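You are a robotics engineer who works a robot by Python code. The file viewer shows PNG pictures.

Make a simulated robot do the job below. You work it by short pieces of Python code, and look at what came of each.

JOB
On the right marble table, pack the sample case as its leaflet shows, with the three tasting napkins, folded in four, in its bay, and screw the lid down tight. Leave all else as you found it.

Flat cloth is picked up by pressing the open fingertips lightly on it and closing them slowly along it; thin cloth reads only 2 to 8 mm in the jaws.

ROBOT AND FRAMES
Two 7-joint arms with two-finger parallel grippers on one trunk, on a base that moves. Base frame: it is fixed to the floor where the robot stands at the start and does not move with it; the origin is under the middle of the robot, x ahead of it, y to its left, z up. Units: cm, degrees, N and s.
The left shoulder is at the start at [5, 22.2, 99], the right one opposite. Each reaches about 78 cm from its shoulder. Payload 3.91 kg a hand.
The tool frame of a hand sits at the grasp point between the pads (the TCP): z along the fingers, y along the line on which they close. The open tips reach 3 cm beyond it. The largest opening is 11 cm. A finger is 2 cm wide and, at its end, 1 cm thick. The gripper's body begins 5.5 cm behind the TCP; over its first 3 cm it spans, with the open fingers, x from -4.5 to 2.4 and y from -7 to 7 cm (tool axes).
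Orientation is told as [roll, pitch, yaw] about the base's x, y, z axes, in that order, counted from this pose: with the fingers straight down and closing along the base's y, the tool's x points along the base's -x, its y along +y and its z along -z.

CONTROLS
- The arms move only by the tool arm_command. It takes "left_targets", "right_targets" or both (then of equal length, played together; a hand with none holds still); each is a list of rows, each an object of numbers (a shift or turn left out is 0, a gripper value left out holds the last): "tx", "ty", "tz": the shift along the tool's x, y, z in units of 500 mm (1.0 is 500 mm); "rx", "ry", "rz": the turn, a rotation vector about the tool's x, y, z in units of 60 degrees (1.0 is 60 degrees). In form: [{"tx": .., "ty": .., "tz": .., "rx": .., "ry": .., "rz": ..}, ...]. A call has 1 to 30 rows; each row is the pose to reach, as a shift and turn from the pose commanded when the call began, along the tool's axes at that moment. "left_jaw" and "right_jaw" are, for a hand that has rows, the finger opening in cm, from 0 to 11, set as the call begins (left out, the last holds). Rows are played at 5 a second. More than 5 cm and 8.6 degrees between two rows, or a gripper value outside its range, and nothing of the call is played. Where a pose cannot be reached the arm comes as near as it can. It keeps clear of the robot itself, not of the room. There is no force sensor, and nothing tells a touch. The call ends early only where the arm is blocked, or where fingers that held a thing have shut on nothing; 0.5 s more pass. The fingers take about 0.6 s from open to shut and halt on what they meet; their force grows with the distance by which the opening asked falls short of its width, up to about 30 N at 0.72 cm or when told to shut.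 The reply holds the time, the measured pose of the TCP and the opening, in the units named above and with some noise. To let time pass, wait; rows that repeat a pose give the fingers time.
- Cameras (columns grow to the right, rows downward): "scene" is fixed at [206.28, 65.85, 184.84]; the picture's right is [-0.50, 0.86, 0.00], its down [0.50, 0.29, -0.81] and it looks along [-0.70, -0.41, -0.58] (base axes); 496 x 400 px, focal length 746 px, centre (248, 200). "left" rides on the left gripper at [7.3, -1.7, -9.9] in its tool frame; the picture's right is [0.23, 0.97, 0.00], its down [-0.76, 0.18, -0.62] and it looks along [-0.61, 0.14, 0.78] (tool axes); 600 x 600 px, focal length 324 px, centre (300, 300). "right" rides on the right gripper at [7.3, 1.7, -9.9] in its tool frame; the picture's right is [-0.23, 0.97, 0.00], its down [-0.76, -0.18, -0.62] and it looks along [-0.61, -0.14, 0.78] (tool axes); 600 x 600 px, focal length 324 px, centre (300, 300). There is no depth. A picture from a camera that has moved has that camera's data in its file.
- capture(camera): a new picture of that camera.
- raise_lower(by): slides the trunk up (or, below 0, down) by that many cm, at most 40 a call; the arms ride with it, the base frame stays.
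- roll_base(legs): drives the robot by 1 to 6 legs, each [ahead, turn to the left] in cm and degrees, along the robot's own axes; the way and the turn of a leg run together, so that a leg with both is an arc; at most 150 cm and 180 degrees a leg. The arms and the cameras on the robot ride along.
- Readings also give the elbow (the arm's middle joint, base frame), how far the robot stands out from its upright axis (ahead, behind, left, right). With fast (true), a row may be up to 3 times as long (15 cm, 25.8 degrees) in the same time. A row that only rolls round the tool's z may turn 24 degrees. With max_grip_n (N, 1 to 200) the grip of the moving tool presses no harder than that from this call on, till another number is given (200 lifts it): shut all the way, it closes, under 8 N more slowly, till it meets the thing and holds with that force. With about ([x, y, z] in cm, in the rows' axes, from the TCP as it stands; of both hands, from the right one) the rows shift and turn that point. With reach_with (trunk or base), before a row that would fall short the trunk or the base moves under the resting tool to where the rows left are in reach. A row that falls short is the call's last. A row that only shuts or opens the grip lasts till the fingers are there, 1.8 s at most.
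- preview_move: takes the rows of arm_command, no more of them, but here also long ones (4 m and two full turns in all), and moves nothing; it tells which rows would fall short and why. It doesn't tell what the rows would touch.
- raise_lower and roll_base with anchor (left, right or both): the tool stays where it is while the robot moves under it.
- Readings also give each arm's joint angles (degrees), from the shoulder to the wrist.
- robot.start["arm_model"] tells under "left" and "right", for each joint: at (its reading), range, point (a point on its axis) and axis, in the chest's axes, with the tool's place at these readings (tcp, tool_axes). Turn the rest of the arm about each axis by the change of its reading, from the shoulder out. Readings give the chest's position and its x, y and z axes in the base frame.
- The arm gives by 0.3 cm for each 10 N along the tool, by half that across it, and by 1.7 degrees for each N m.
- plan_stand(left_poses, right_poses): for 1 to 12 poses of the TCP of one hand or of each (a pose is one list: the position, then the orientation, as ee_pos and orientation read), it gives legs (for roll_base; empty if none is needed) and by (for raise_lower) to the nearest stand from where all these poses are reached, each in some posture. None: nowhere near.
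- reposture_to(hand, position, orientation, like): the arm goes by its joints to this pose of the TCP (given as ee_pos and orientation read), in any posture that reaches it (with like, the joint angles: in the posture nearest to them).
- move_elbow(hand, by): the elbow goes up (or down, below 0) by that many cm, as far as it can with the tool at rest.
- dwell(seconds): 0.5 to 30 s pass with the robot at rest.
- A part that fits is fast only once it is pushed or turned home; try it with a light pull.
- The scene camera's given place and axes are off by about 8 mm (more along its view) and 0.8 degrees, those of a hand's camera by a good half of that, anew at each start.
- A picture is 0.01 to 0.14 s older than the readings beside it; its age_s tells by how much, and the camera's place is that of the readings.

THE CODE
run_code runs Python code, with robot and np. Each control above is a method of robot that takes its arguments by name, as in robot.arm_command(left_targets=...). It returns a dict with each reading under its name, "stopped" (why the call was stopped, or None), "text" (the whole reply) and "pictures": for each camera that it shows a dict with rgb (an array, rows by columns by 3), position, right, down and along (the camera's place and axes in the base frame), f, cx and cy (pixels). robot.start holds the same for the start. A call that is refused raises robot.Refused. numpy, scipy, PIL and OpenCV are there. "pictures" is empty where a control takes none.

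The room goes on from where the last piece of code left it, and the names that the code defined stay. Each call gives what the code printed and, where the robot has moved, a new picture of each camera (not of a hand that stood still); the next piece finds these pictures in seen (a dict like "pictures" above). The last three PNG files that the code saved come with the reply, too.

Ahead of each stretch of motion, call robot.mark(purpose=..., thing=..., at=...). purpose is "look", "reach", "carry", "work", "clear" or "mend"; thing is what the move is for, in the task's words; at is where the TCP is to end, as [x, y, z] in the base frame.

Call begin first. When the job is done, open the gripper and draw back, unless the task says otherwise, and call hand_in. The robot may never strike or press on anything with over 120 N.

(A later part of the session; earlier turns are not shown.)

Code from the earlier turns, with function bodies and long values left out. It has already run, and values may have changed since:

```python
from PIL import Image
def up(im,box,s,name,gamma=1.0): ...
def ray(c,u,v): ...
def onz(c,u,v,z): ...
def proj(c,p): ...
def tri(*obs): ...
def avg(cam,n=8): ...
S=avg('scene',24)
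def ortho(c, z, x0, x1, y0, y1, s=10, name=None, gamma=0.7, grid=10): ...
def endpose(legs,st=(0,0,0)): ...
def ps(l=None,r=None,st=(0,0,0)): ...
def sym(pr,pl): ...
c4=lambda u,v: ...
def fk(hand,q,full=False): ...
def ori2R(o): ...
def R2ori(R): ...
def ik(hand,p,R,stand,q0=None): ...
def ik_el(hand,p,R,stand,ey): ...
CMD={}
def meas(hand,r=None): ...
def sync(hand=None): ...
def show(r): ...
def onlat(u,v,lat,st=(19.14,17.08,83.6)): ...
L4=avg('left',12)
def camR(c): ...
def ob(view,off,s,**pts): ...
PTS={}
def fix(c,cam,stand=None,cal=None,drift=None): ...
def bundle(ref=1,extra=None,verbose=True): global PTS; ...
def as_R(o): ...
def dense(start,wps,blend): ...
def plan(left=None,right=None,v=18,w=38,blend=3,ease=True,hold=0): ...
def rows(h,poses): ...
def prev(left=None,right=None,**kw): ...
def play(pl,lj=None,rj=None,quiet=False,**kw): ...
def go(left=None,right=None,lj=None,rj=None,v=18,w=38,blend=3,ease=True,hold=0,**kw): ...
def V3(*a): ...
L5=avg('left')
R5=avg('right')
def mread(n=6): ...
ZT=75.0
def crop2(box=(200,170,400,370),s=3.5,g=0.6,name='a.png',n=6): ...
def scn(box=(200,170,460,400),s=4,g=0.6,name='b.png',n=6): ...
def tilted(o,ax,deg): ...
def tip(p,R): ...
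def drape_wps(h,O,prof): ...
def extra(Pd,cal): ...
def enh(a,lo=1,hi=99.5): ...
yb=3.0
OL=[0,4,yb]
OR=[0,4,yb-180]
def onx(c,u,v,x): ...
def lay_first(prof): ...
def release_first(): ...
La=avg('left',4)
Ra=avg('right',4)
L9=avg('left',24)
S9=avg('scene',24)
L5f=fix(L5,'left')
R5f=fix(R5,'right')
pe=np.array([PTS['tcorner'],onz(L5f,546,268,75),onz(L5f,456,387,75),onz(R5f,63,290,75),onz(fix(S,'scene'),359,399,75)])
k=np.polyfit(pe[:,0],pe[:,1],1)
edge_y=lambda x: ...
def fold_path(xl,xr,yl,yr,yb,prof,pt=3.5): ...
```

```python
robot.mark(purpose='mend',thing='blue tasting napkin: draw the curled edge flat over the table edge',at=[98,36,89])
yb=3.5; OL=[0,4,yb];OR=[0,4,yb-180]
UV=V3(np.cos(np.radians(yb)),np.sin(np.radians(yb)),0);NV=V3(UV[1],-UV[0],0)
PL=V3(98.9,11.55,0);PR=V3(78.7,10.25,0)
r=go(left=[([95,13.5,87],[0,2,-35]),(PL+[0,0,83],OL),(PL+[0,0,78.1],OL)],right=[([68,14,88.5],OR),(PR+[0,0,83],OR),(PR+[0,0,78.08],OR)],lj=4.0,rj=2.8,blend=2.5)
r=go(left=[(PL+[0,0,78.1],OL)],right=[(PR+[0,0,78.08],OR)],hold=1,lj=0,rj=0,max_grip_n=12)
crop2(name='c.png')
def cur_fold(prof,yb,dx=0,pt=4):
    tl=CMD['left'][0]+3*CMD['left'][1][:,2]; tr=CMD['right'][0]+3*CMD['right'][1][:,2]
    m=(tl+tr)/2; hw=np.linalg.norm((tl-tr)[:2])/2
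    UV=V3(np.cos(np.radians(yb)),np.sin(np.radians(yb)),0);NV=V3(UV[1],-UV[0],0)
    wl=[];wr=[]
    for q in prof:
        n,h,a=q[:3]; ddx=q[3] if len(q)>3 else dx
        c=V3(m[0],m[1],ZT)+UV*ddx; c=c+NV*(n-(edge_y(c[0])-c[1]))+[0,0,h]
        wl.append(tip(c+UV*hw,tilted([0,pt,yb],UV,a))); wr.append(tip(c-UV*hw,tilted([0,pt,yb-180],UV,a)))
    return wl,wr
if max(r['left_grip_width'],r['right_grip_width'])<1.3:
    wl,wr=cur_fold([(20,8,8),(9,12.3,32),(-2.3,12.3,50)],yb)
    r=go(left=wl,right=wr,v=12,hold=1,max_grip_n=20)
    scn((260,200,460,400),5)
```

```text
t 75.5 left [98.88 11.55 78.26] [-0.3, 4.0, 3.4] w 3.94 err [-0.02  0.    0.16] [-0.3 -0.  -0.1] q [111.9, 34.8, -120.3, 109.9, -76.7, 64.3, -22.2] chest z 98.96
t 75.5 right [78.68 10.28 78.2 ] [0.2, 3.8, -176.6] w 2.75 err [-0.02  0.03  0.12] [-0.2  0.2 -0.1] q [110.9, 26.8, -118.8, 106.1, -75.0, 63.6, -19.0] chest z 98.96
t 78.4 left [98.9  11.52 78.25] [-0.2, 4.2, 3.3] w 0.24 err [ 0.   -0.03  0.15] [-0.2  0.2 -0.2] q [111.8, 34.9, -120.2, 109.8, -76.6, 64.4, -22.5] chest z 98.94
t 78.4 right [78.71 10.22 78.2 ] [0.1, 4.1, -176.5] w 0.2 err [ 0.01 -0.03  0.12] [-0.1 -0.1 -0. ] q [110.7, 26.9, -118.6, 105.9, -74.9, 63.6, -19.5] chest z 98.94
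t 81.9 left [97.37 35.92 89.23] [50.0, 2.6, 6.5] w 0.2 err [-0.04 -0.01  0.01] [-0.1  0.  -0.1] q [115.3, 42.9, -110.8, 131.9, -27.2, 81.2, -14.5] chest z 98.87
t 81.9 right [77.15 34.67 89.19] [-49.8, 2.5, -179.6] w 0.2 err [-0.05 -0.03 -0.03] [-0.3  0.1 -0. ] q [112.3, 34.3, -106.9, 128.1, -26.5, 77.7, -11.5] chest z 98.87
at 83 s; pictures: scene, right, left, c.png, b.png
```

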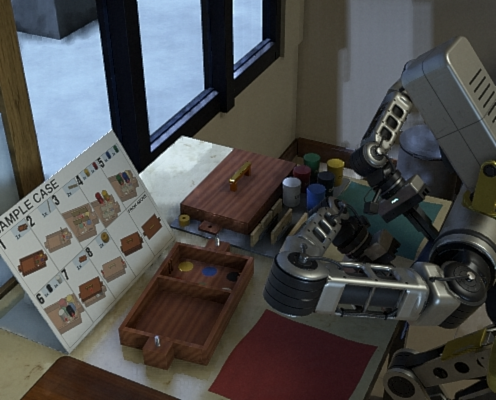

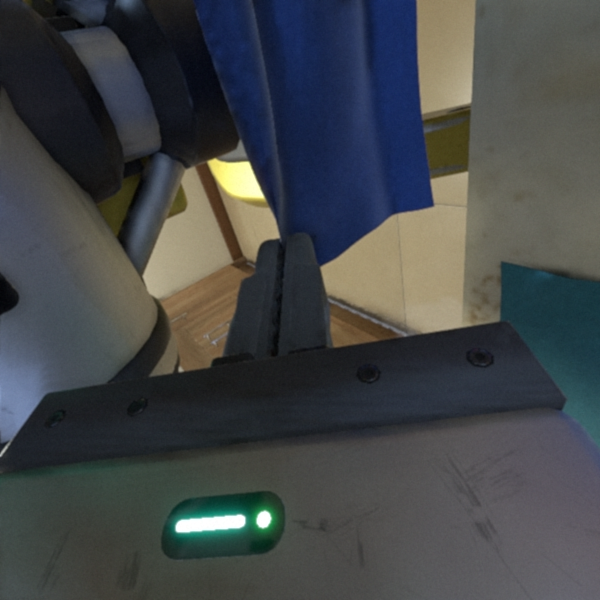

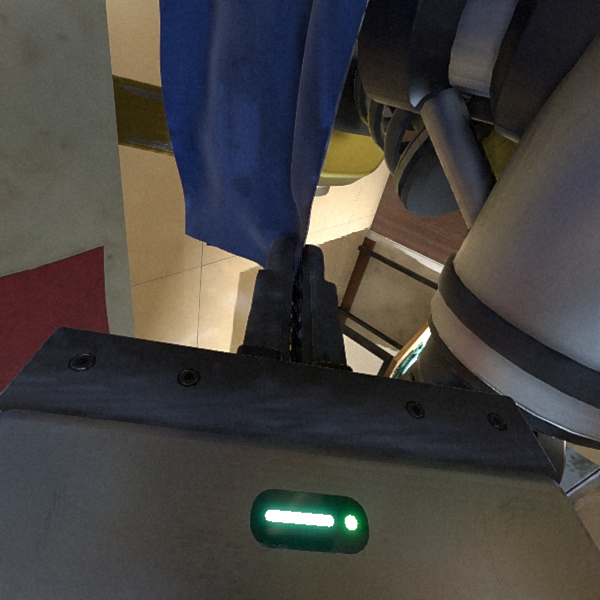

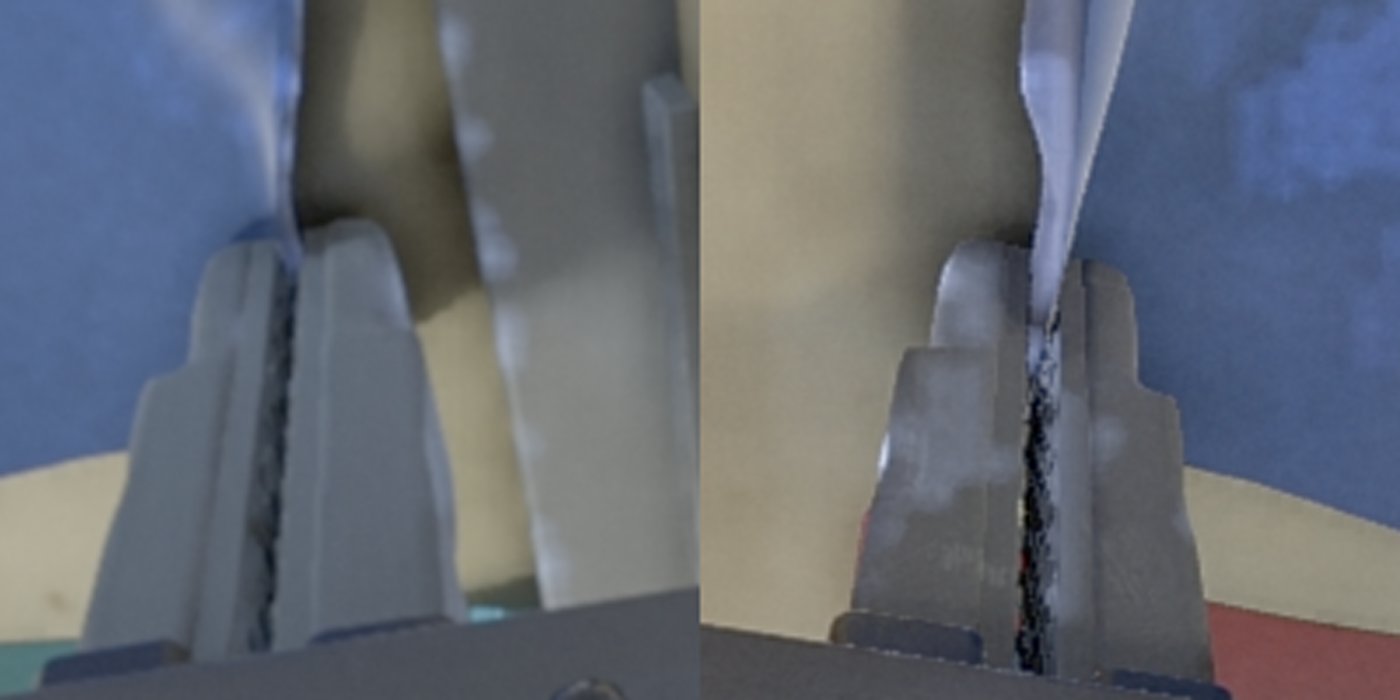

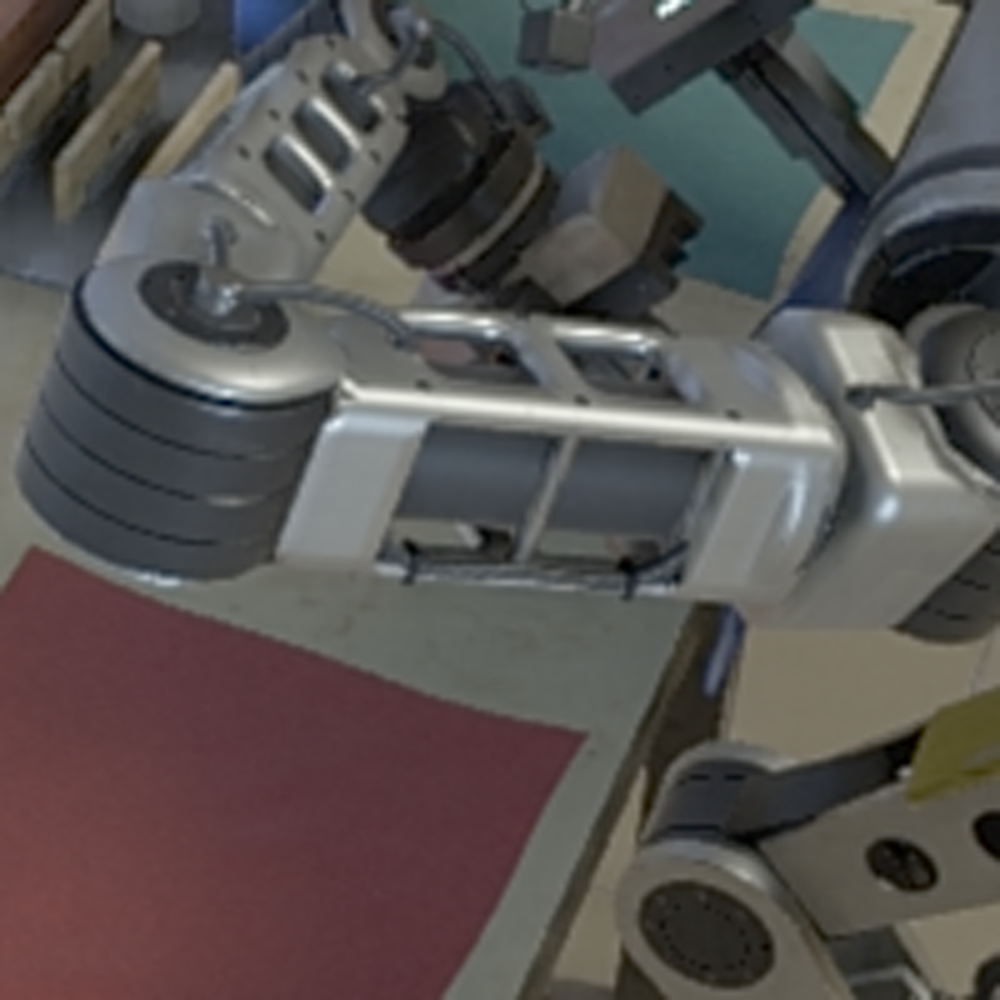

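```python
def wipe_in(yb,dx=0):
    wl,wr=cur_fold([(-2.3,6,50),(4,3.5,38),(12,2.0,28),(20,1.2,24)],yb,dx)
    return go(left=wl,right=wr,v=11,blend=2)
robot.mark(purpose='work',thing='blue tasting napkin: lay the first fold',at=[98.7,14.7,79])
r=wipe_in(yb)
La=avg('left',6);Ra=avg('right',6)
up(np.hstack([enh(Ra['rgb'][0:320,0:320]),enh(La['rgb'][0:320,260:580])]),(0,0,640,320),2.2,'c.png',0.7)
```

```text
t 86.2 left [98.71 14.62 78.9 ] [24.2, 3.6, 5.0] w 0.2 err [ 0.   -0.08 -0.03] [ 0.2 -0.  -0.1] q [106.7, 31.6, -117.6, 97.7, -54.4, 79.7, -34.6] chest z 98.93
t 86.2 right [78.48 13.44 78.87] [-24.1, 3.6, -178.1] w 0.2 err [-0.02 -0.02 -0.06] [0.  0.1 0. ] q [106.0, 24.3, -116.6, 94.2, -52.3, 78.2, -32.3] chest z 98.93
at 86 s; pictures: scene, right, left, c.png
```

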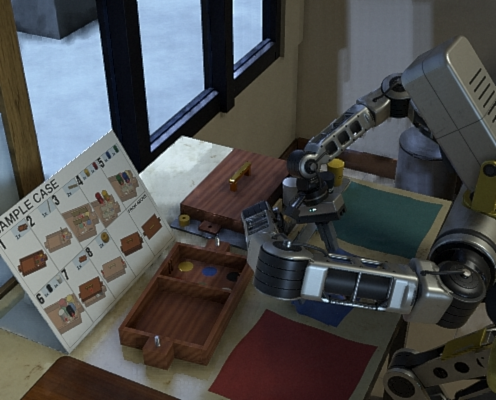

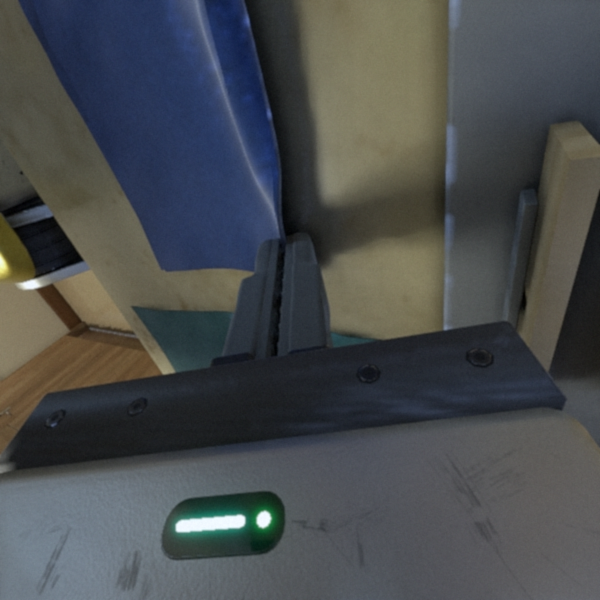

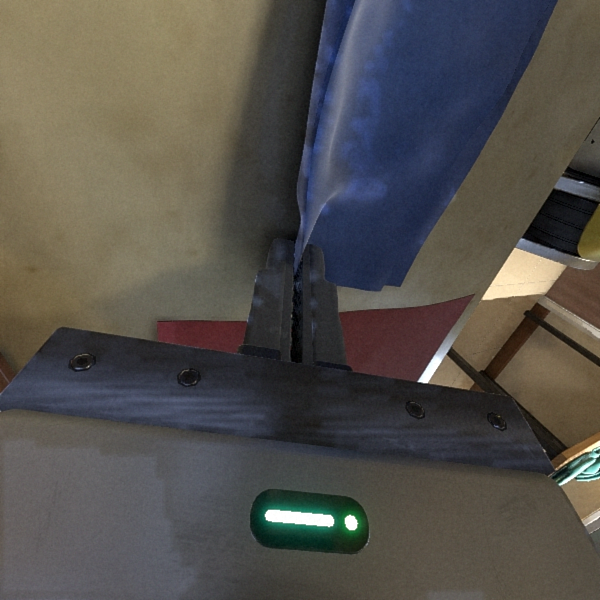

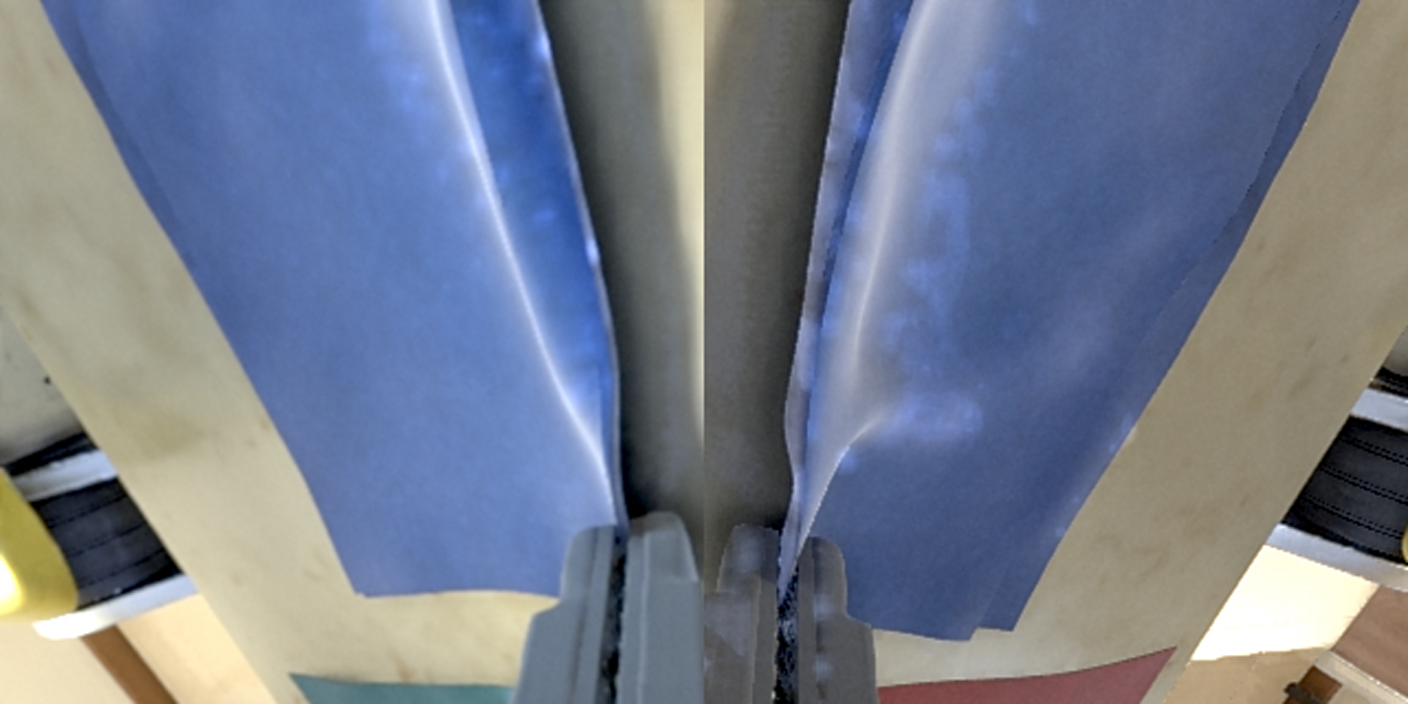

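```python
robot.mark(purpose='clear',thing='blue tasting napkin, folded once',at=[99,12,84])
r=release_first()
robot.mark(purpose='reach',thing='blue tasting napkin, middle of the strip',at=[88.5,19.5,78.2])
r=go(left=[([94,15.5,88],[8,0,-35]),([88.5,19.5,87],[0,0,yb-90])],right=[([70,15,90],[-8,3,yb-180]),([56,19,90],[0,3,yb-180])],lj=6,rj=5)
L9=avg('left'); ortho(fix(L9,'left'),75.3,68,108,2,30,30,'a.png',0.6,2); scn()
```

```text
t 88.7 left [98.82 12.44 83.9 ] [15.9, 4.0, 4.5] w 2.41 err [-0.02 -0.05  0.02] [-0.1  0.1 -0.1] q [113.8, 32.7, -115.6, 98.7, -55.6, 80.5, -33.2] chest z 98.93
t 88.7 right [78.6  11.25 83.85] [-16.1, 3.9, -177.6] w 2.41 err [-0.04 -0.01 -0.03] [ 0.1 -0.1  0. ] q [112.3, 25.5, -113.7, 95.0, -54.2, 79.7, -30.7] chest z 98.93
t 92.1 left [88.47 19.52 87.04] [0.3, 0.0, -86.7] w 6.02 err [-0.03  0.02  0.04] [ 0.  -0.3 -0.2] q [114.6, 20.3, -99.8, 115.4, -69.3, 80.0, -88.5] chest z 98.87
t 92.1 right [55.96 19.   89.96] [-0.3, 3.0, -176.4] w 5.0 err [-0.04  0.   -0.04] [0.3 0.  0.1] q [135.6, 78.6, -116.8, 127.3, -70.0, 97.2, -42.1] chest z 98.87
at 92 s; pictures: scene, right, left, a.png, b.png
```

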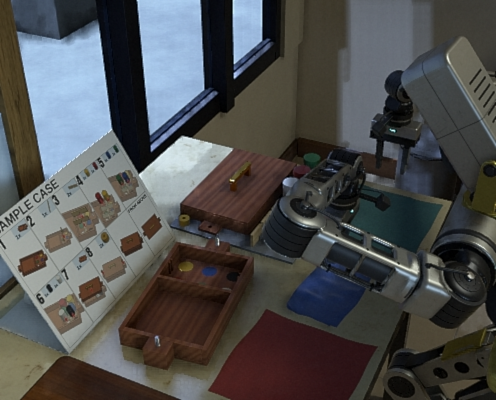

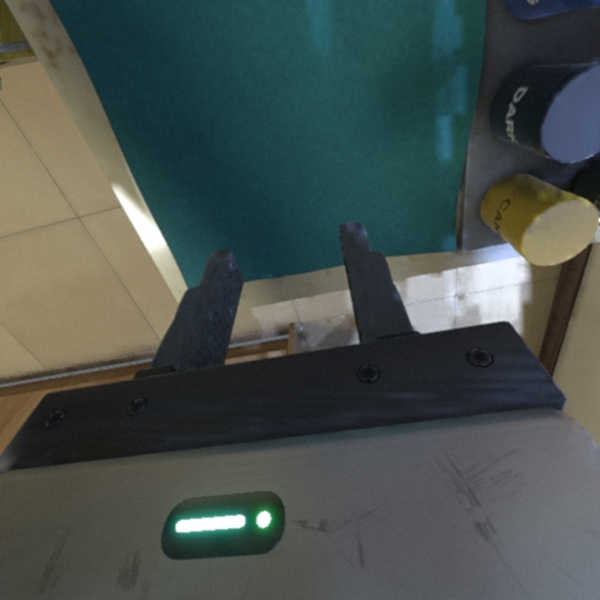

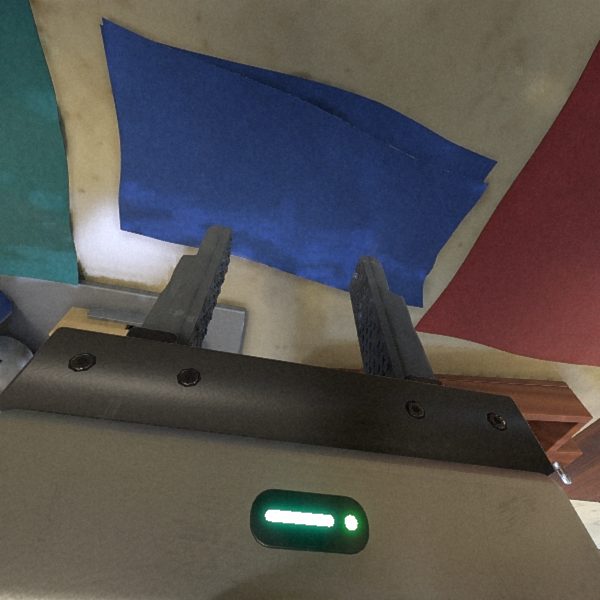

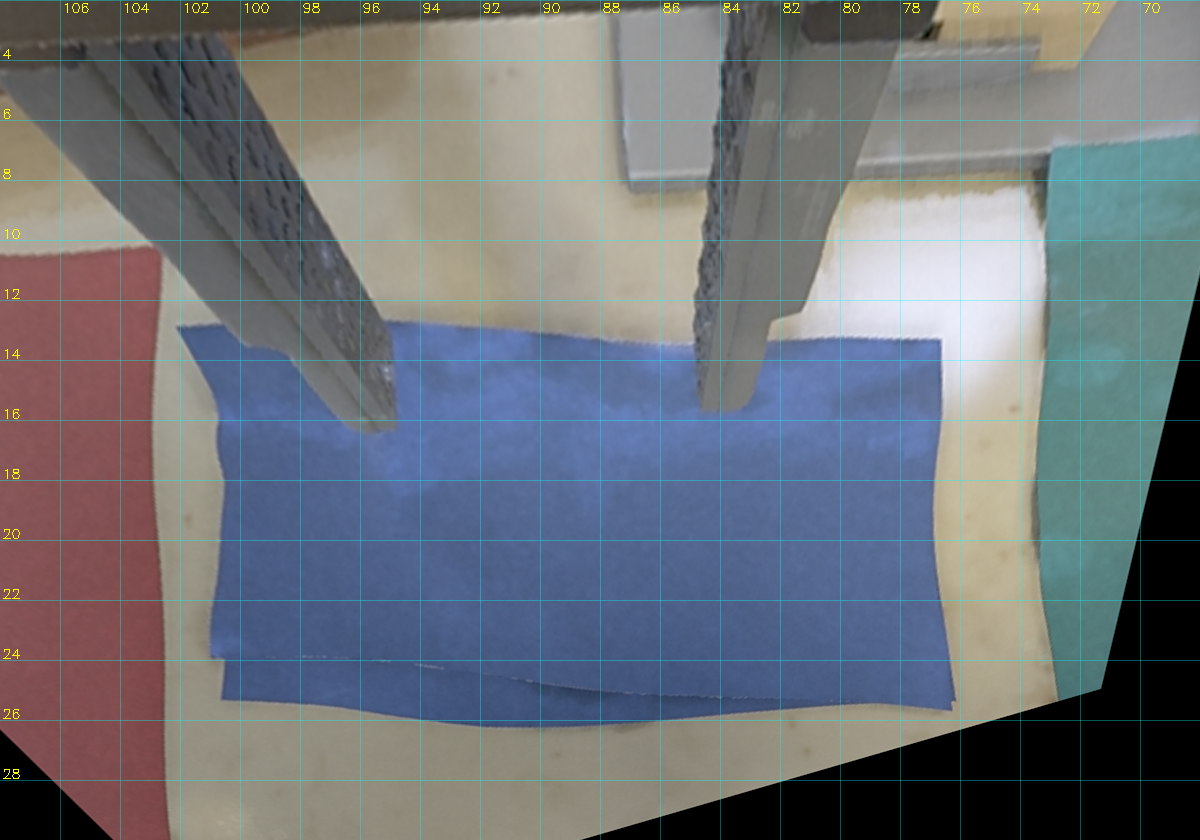

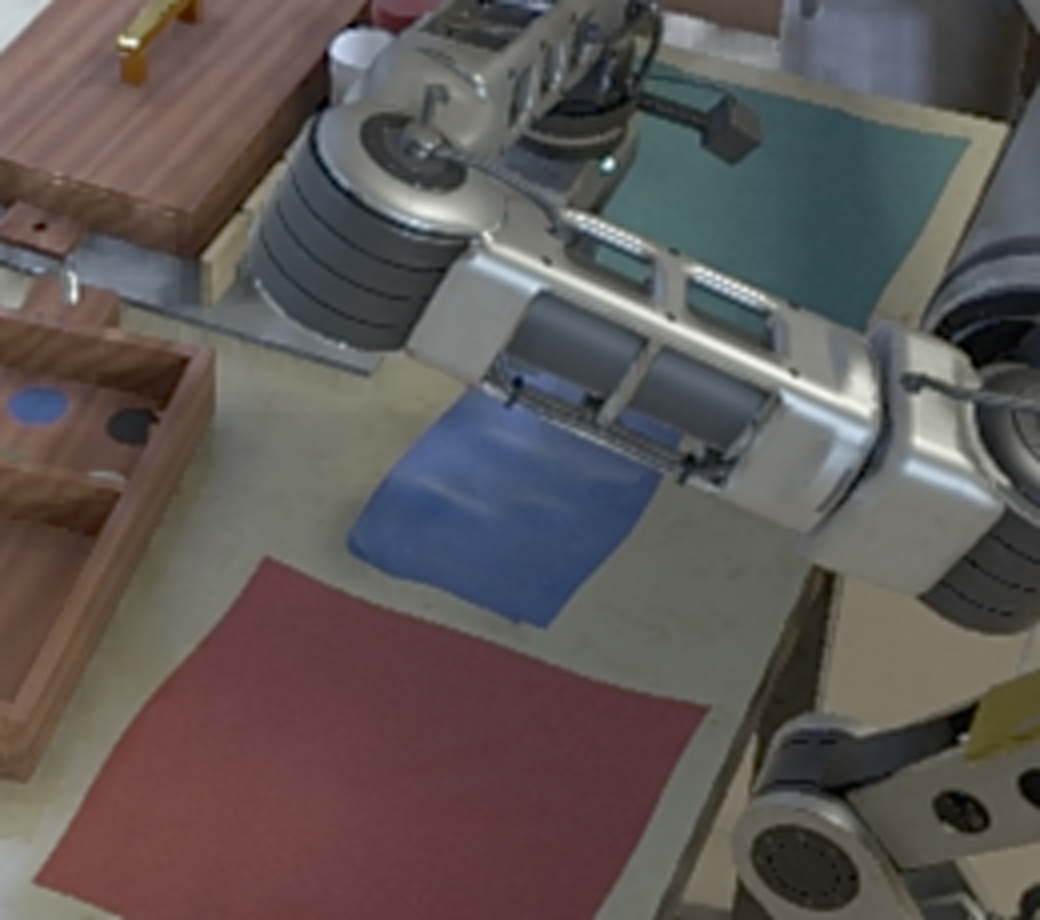

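```python
def pinch2(P2,yaw,name):
    O2=[0,0,yaw-90]
    r=go(left=[(P2+[0,0,82],O2),(P2+[0,0,78.05],O2)],v=12,lj=5.6)
    robot.mark(purpose='work',thing=name+' tasting napkin: pinch the second crease',at=[float(P2[0]),float(P2[1]),78.1])
    r=go(left=[(P2+[0,0,78.05],O2)],hold=1,lj=0,max_grip_n=7.5)
    return r
P2=V3(88.7,19.1,0)
r=pinch2(P2,-0.3,'blue')
L7=avg('left'); up(L7['rgb'],(0,0,600,400),2,'a.png',0.6)
```

```text
t 93.6 left [88.66 19.12 78.16] [0.2, 0.0, -90.4] w 5.61 err [-0.04  0.02  0.11] [-0.  -0.2 -0.1] q [105.4, 18.5, -108.6, 116.5, -82.5, 71.7, -89.0] chest z 98.96
t 97.8 left [88.68 19.06 78.17] [-0.1, -0.3, -90.6] w 0.27 err [-0.02 -0.04  0.12] [-0.3  0.1 -0.3] q [105.4, 18.7, -108.5, 116.7, -82.8, 71.6, -89.1] chest z 98.95
at 98 s; pictures: scene, left, a.png
```

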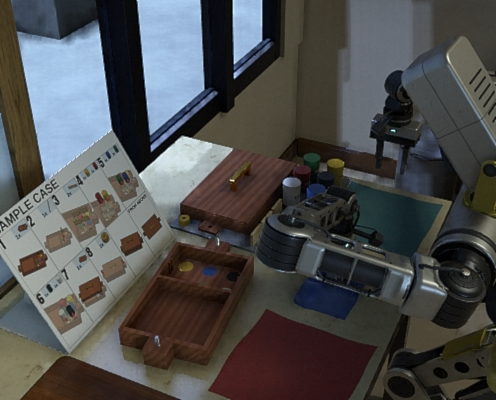

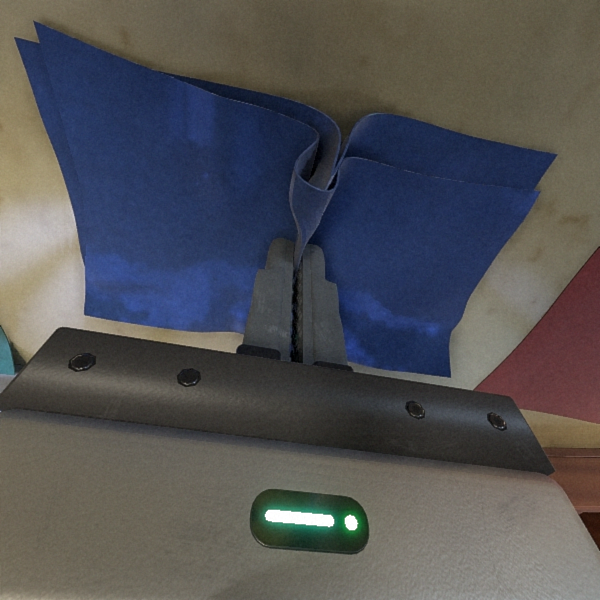

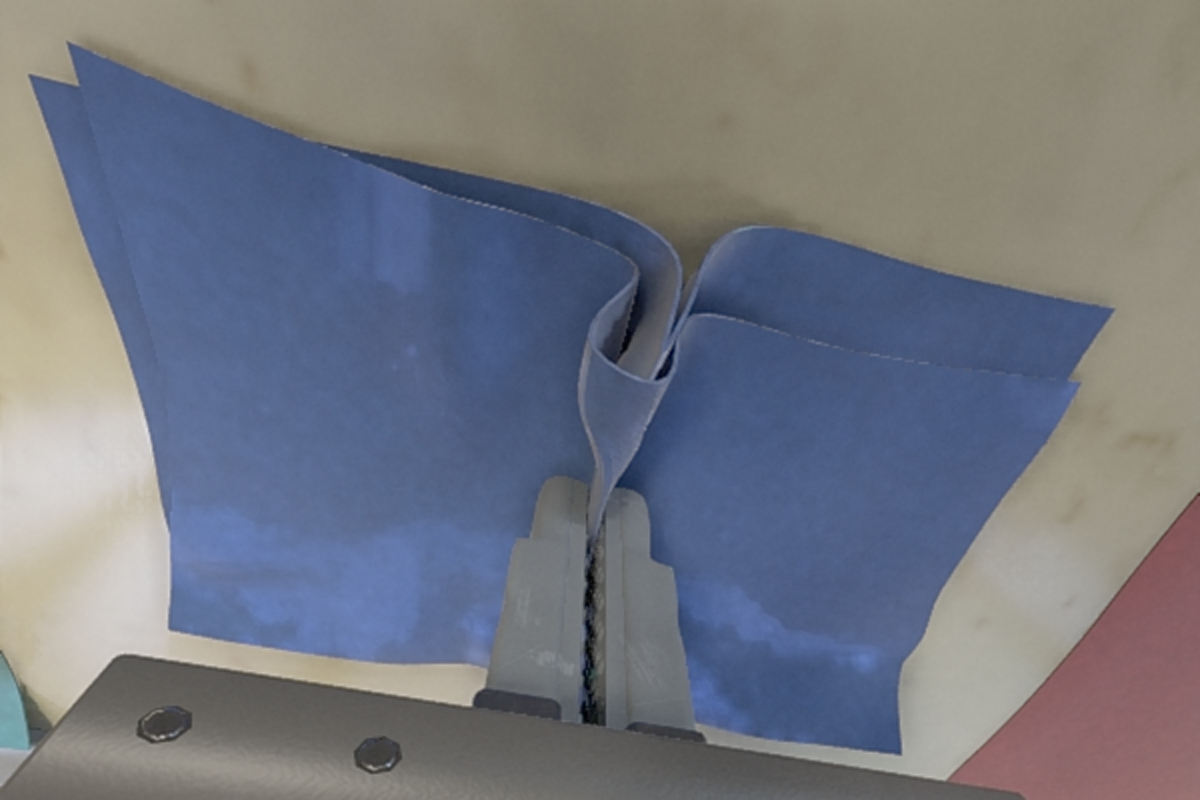

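```python
def caseframe():
    global CO,CX,CY,CYAW
    A,B,C,D=[PTS[k] for k in 'ABCD']; CO=(A+B+C+D)/4; CO[2]=0
    d=(B-A)+(D-C); CYAW=np.degrees(np.arctan2(d[1],d[0])); CX=V3(np.cos(np.radians(CYAW)),np.sin(np.radians(CYAW)),0); CY=V3(-CX[1],CX[0],0)
caseframe()
def cw(a,b,z): return CO+CX*a+CY*b+[0,0,z]
def wc(p): p=np.array(p,float); return V3((p-CO)@CX,(p-CO)@CY,p[2]).round(2)
def ortho_case(c,z,a0=-20,a1=20,b0=-11,b1=11,s=34,name=None,gamma=.65,grid=2):
    k=dict(c); M=np.stack([CX,CY,[0,0,1]]); k.update(position=M@(c['position']-CO),right=M@c['right'],down=M@c['down'],along=M@c['along'])
    return ortho(k,z,a0,a1,b0,b1,s,name,gamma,grid)
print(CO,CYAW,{k:wc(PTS[k]).tolist() for k in ('A','B','C','D','s1b','s2b','dk','db','dy')})
ortho_case(fix(L4,'left'),79.3,name='b.png')
robot.mark(purpose='carry',thing='blue tasting napkin into the bay',at=[float(x) for x in cw(8,0,80)])
OC=[0,0,CYAW-90]
r=go(left=[(P2+[0,0,89],[0,0,-90]),(P2+[3,-5,94],[0,0,-87]),(cw(-7,0,94),OC)],v=13,hold=1,max_grip_n=20)
scn((140,130,400,390),4,name='c.png')
```

```text
[110.19715372  -4.33385747   0.        ] 11.15970486698585 {'A': [-14.83, 9.29, 79.51], 'B': [14.84, 9.26, 79.3], 'C': [-14.78, -9.29, 79.31], 'D': [14.78, -9.26, 79.34], 's1b': [-16.61, -0.01, 79.33], 's2b': [16.51, -0.05, 79.6], 'dk': [-11.35, 5.79, 75.72], 'db': [-11.28, -0.01, 75.78], 'dy': [-11.28, -5.79, 75.71]}
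t 102.0 left [103.31  -5.67  94.03] [0.2, 0.0, -79.0] w 0.24 err [-0.02  0.02  0.03] [ 0.  -0.2 -0.2] q [109.3, 15.2, -101.6, 45.4, -72.5, 98.6, -142.4] chest z 98.88
at 102 s; pictures: scene, left, b.png, c.png
```

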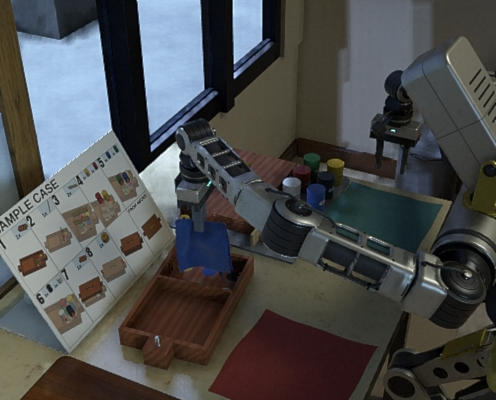

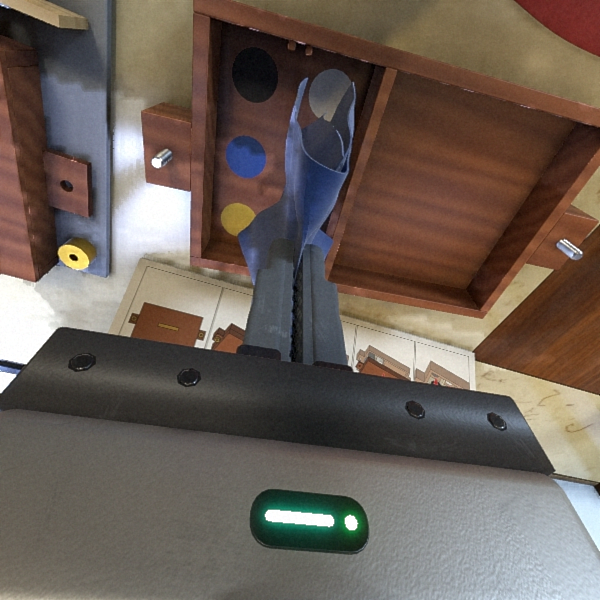

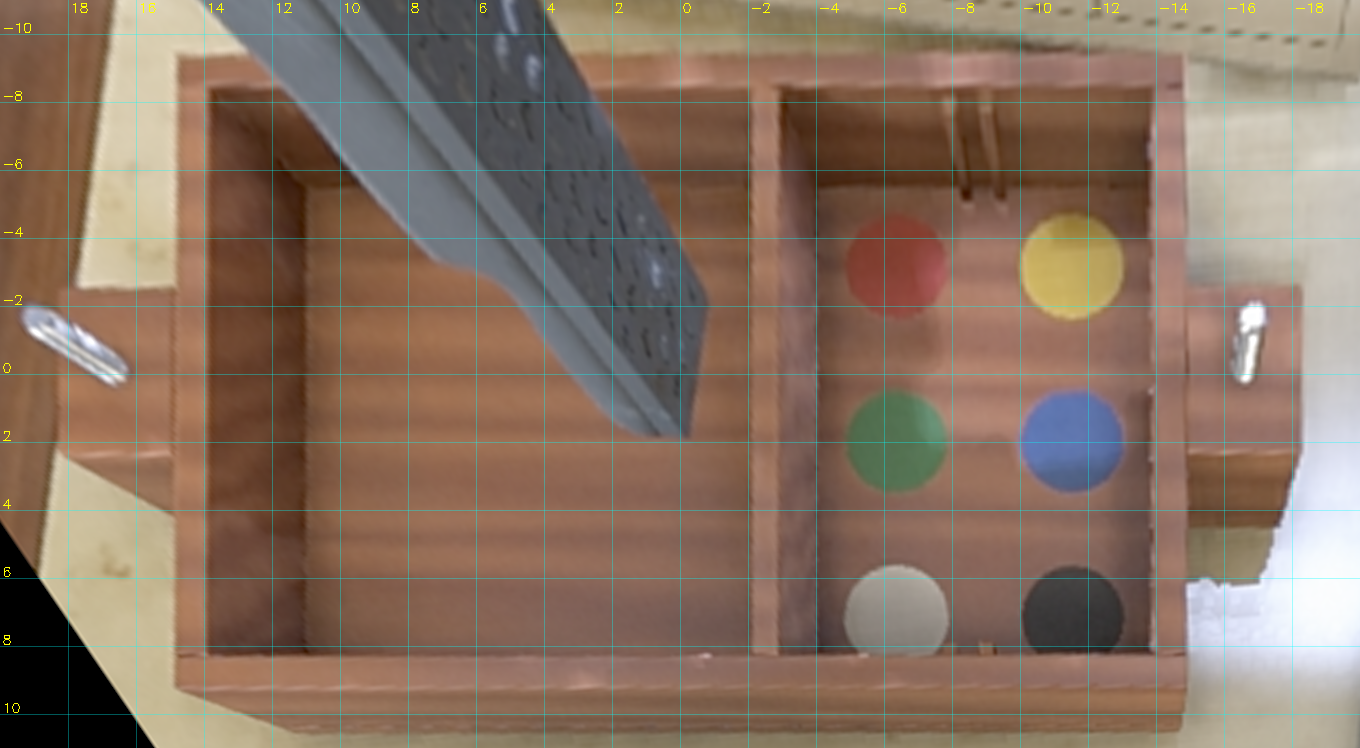

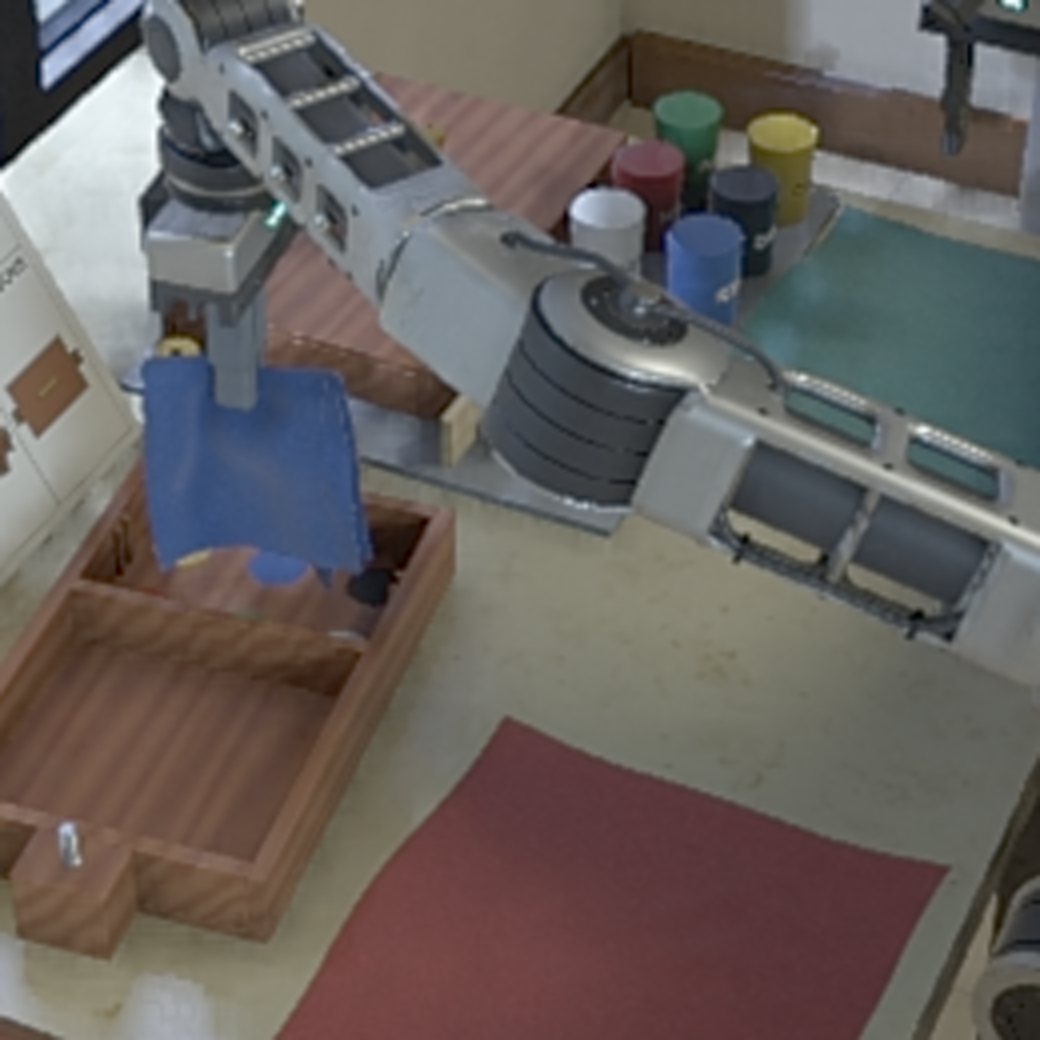

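```python
L10=avg('left',10)
def on_a(c,u,v,a):
    o,d=ray(c,u,v); t=(a-(o-CO)@CX)/(d@CX); return wc(o+d*t)
Sf=fix(S,'scene')
for uv in [(165,570),(372,565),(146,360),(340,375)]: print(on_a(Sf,140+uv[0]/4,130+uv[1]/4,-6))
def bay_wps(prof,b): return [tip(cw(a,b,z),tilted(OC,CY,lean)) for a,z,lean in prof]
print((tilted(OC,CY,15)[:,2]@CX))
wl=bay_wps([(-6.5,87,3),(-1,84,8),(4,79.5,13),(7.3,77.5,15),(9.7,77.0,15)],-0.4)
prev(left=wl)
r=go(left=wl,v=9,blend=2)
La=avg('left'); up(La['rgb'],(0,0,600,400),2,'a.png',0.6); scn((110,200,310,390),5,name='c.png')
```

```text
[-6.   -4.59 78.52]
[-6.    7.51 82.08]
[-6.   -4.81 92.78]
[-6.    5.99 94.31]
-0.25881904510252063
9 rows: every row is in reach
t 105.6 left [120.56  -2.71  79.93] [-15.1, -0.1, -78.9] w 0.24 err [ 0.01 -0.01  0.03] [-0.1  0.1 -0.1] q [94.0, 46.0, -99.4, 58.9, -70.0, 80.6, -161.2] chest z 98.96
at 106 s; pictures: scene, left, a.png, c.png
```

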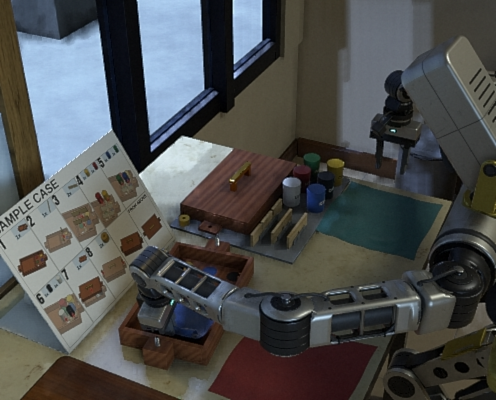

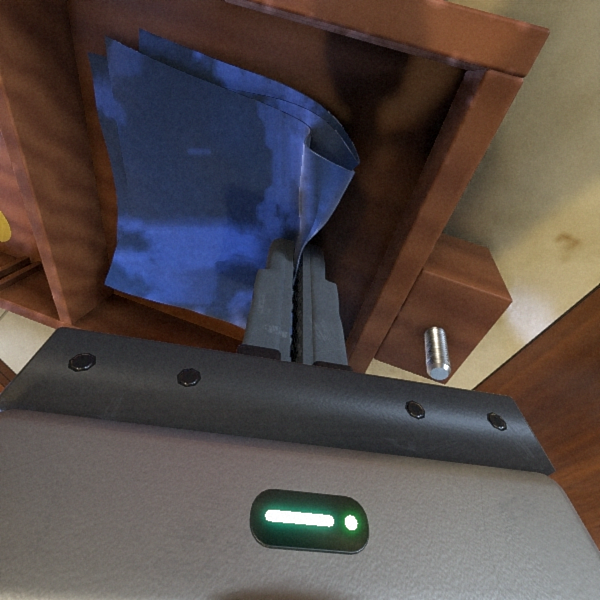

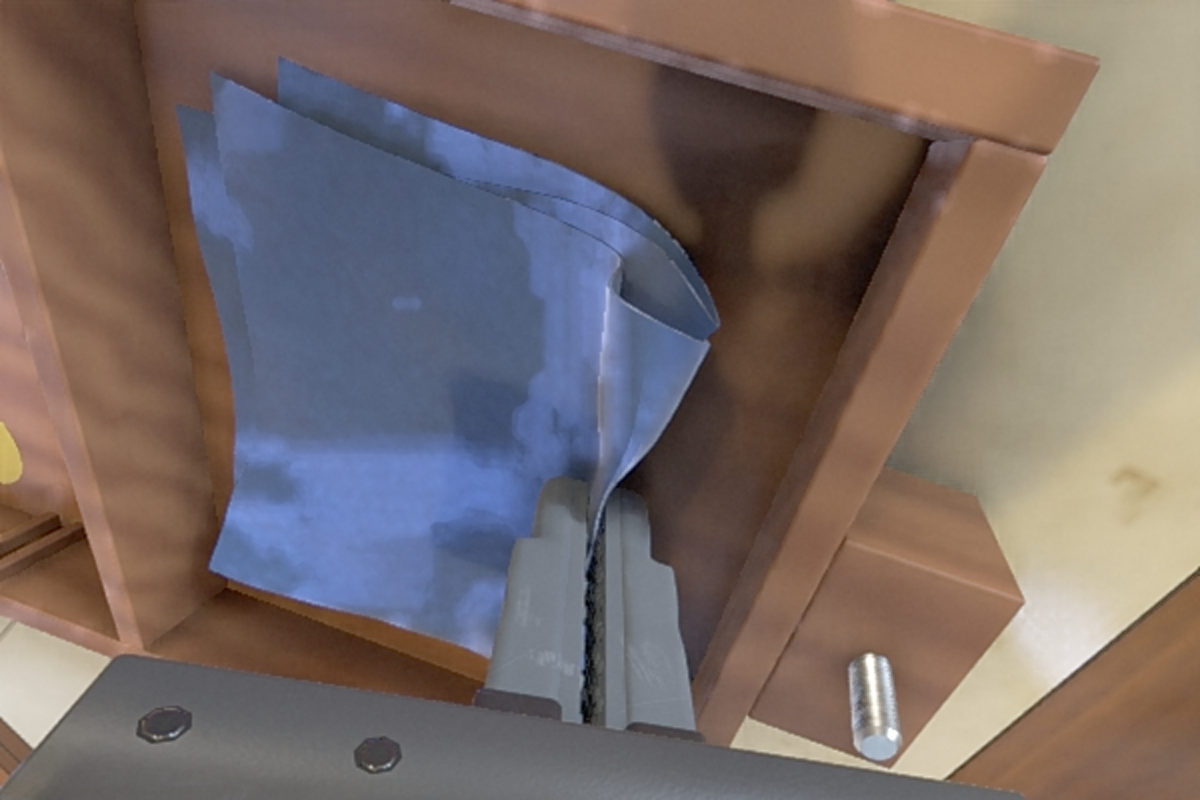

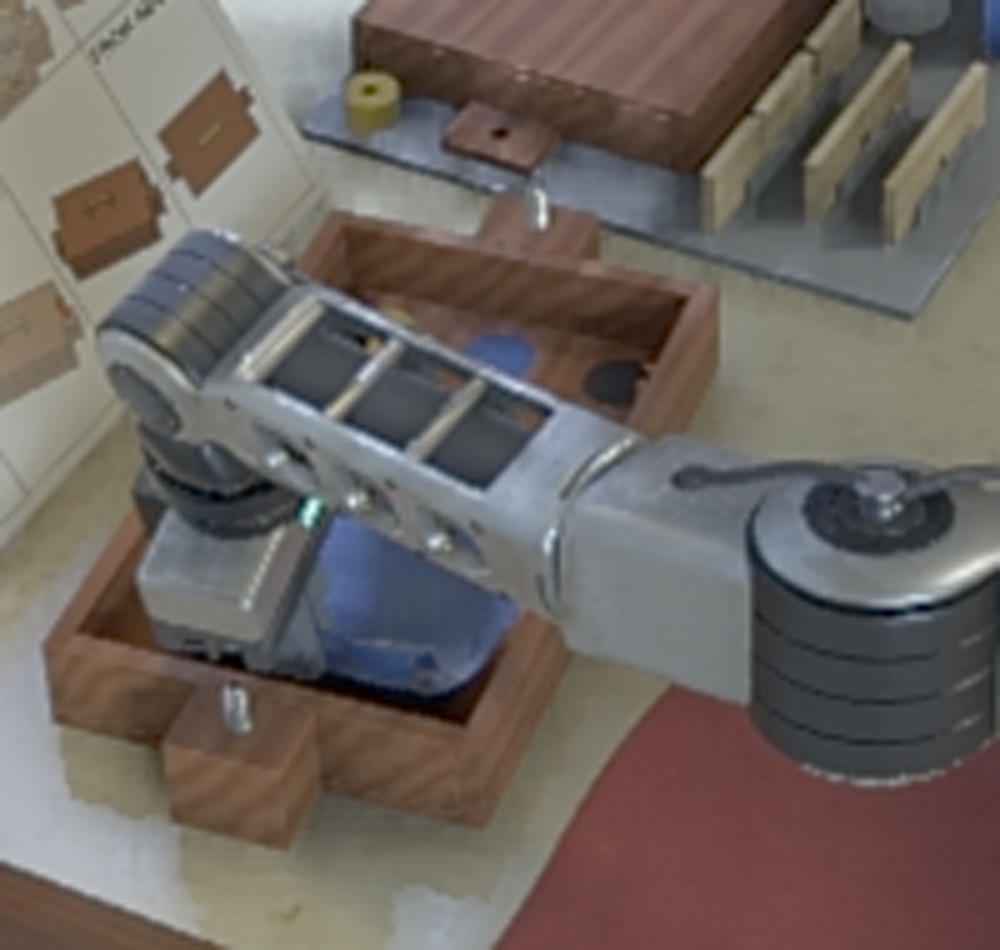

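```python
L11=La
def release_bay(a,z,b):
    wl=bay_wps([(a+0.6,z+0.3,15),(a+1.5,z+2.6,15),(a+1.5,z+7,8),(a-1,z+12,0)],b)
    pl=plan(left=wl,v=9,blend=1.5); pl['left']=[CMD['left']]*2+pl['left']
    return play(pl,lj=2.3,max_grip_n=200)
robot.mark(purpose='clear',thing='blue tasting napkin, in the bay',at=[119,-3,92])
r=release_bay(9.7,77.0,-0.4)
L12=avg('left'); ortho_case(fix(L12,'left'),76.2,name='a.png'); scn((110,200,310,390),5,name='c.png')
```

```text
t 108.7 left [118.84  -3.05  92.01] [-0.1, -0.2, -78.7] w 2.24 err [ 0.03 -0.01  0.01] [-0.2  0.1  0.1] q [109.5, 36.7, -103.5, 55.7, -76.3, 97.1, -153.6] chest z 98.94
at 109 s; pictures: scene, left, a.png, c.png
```

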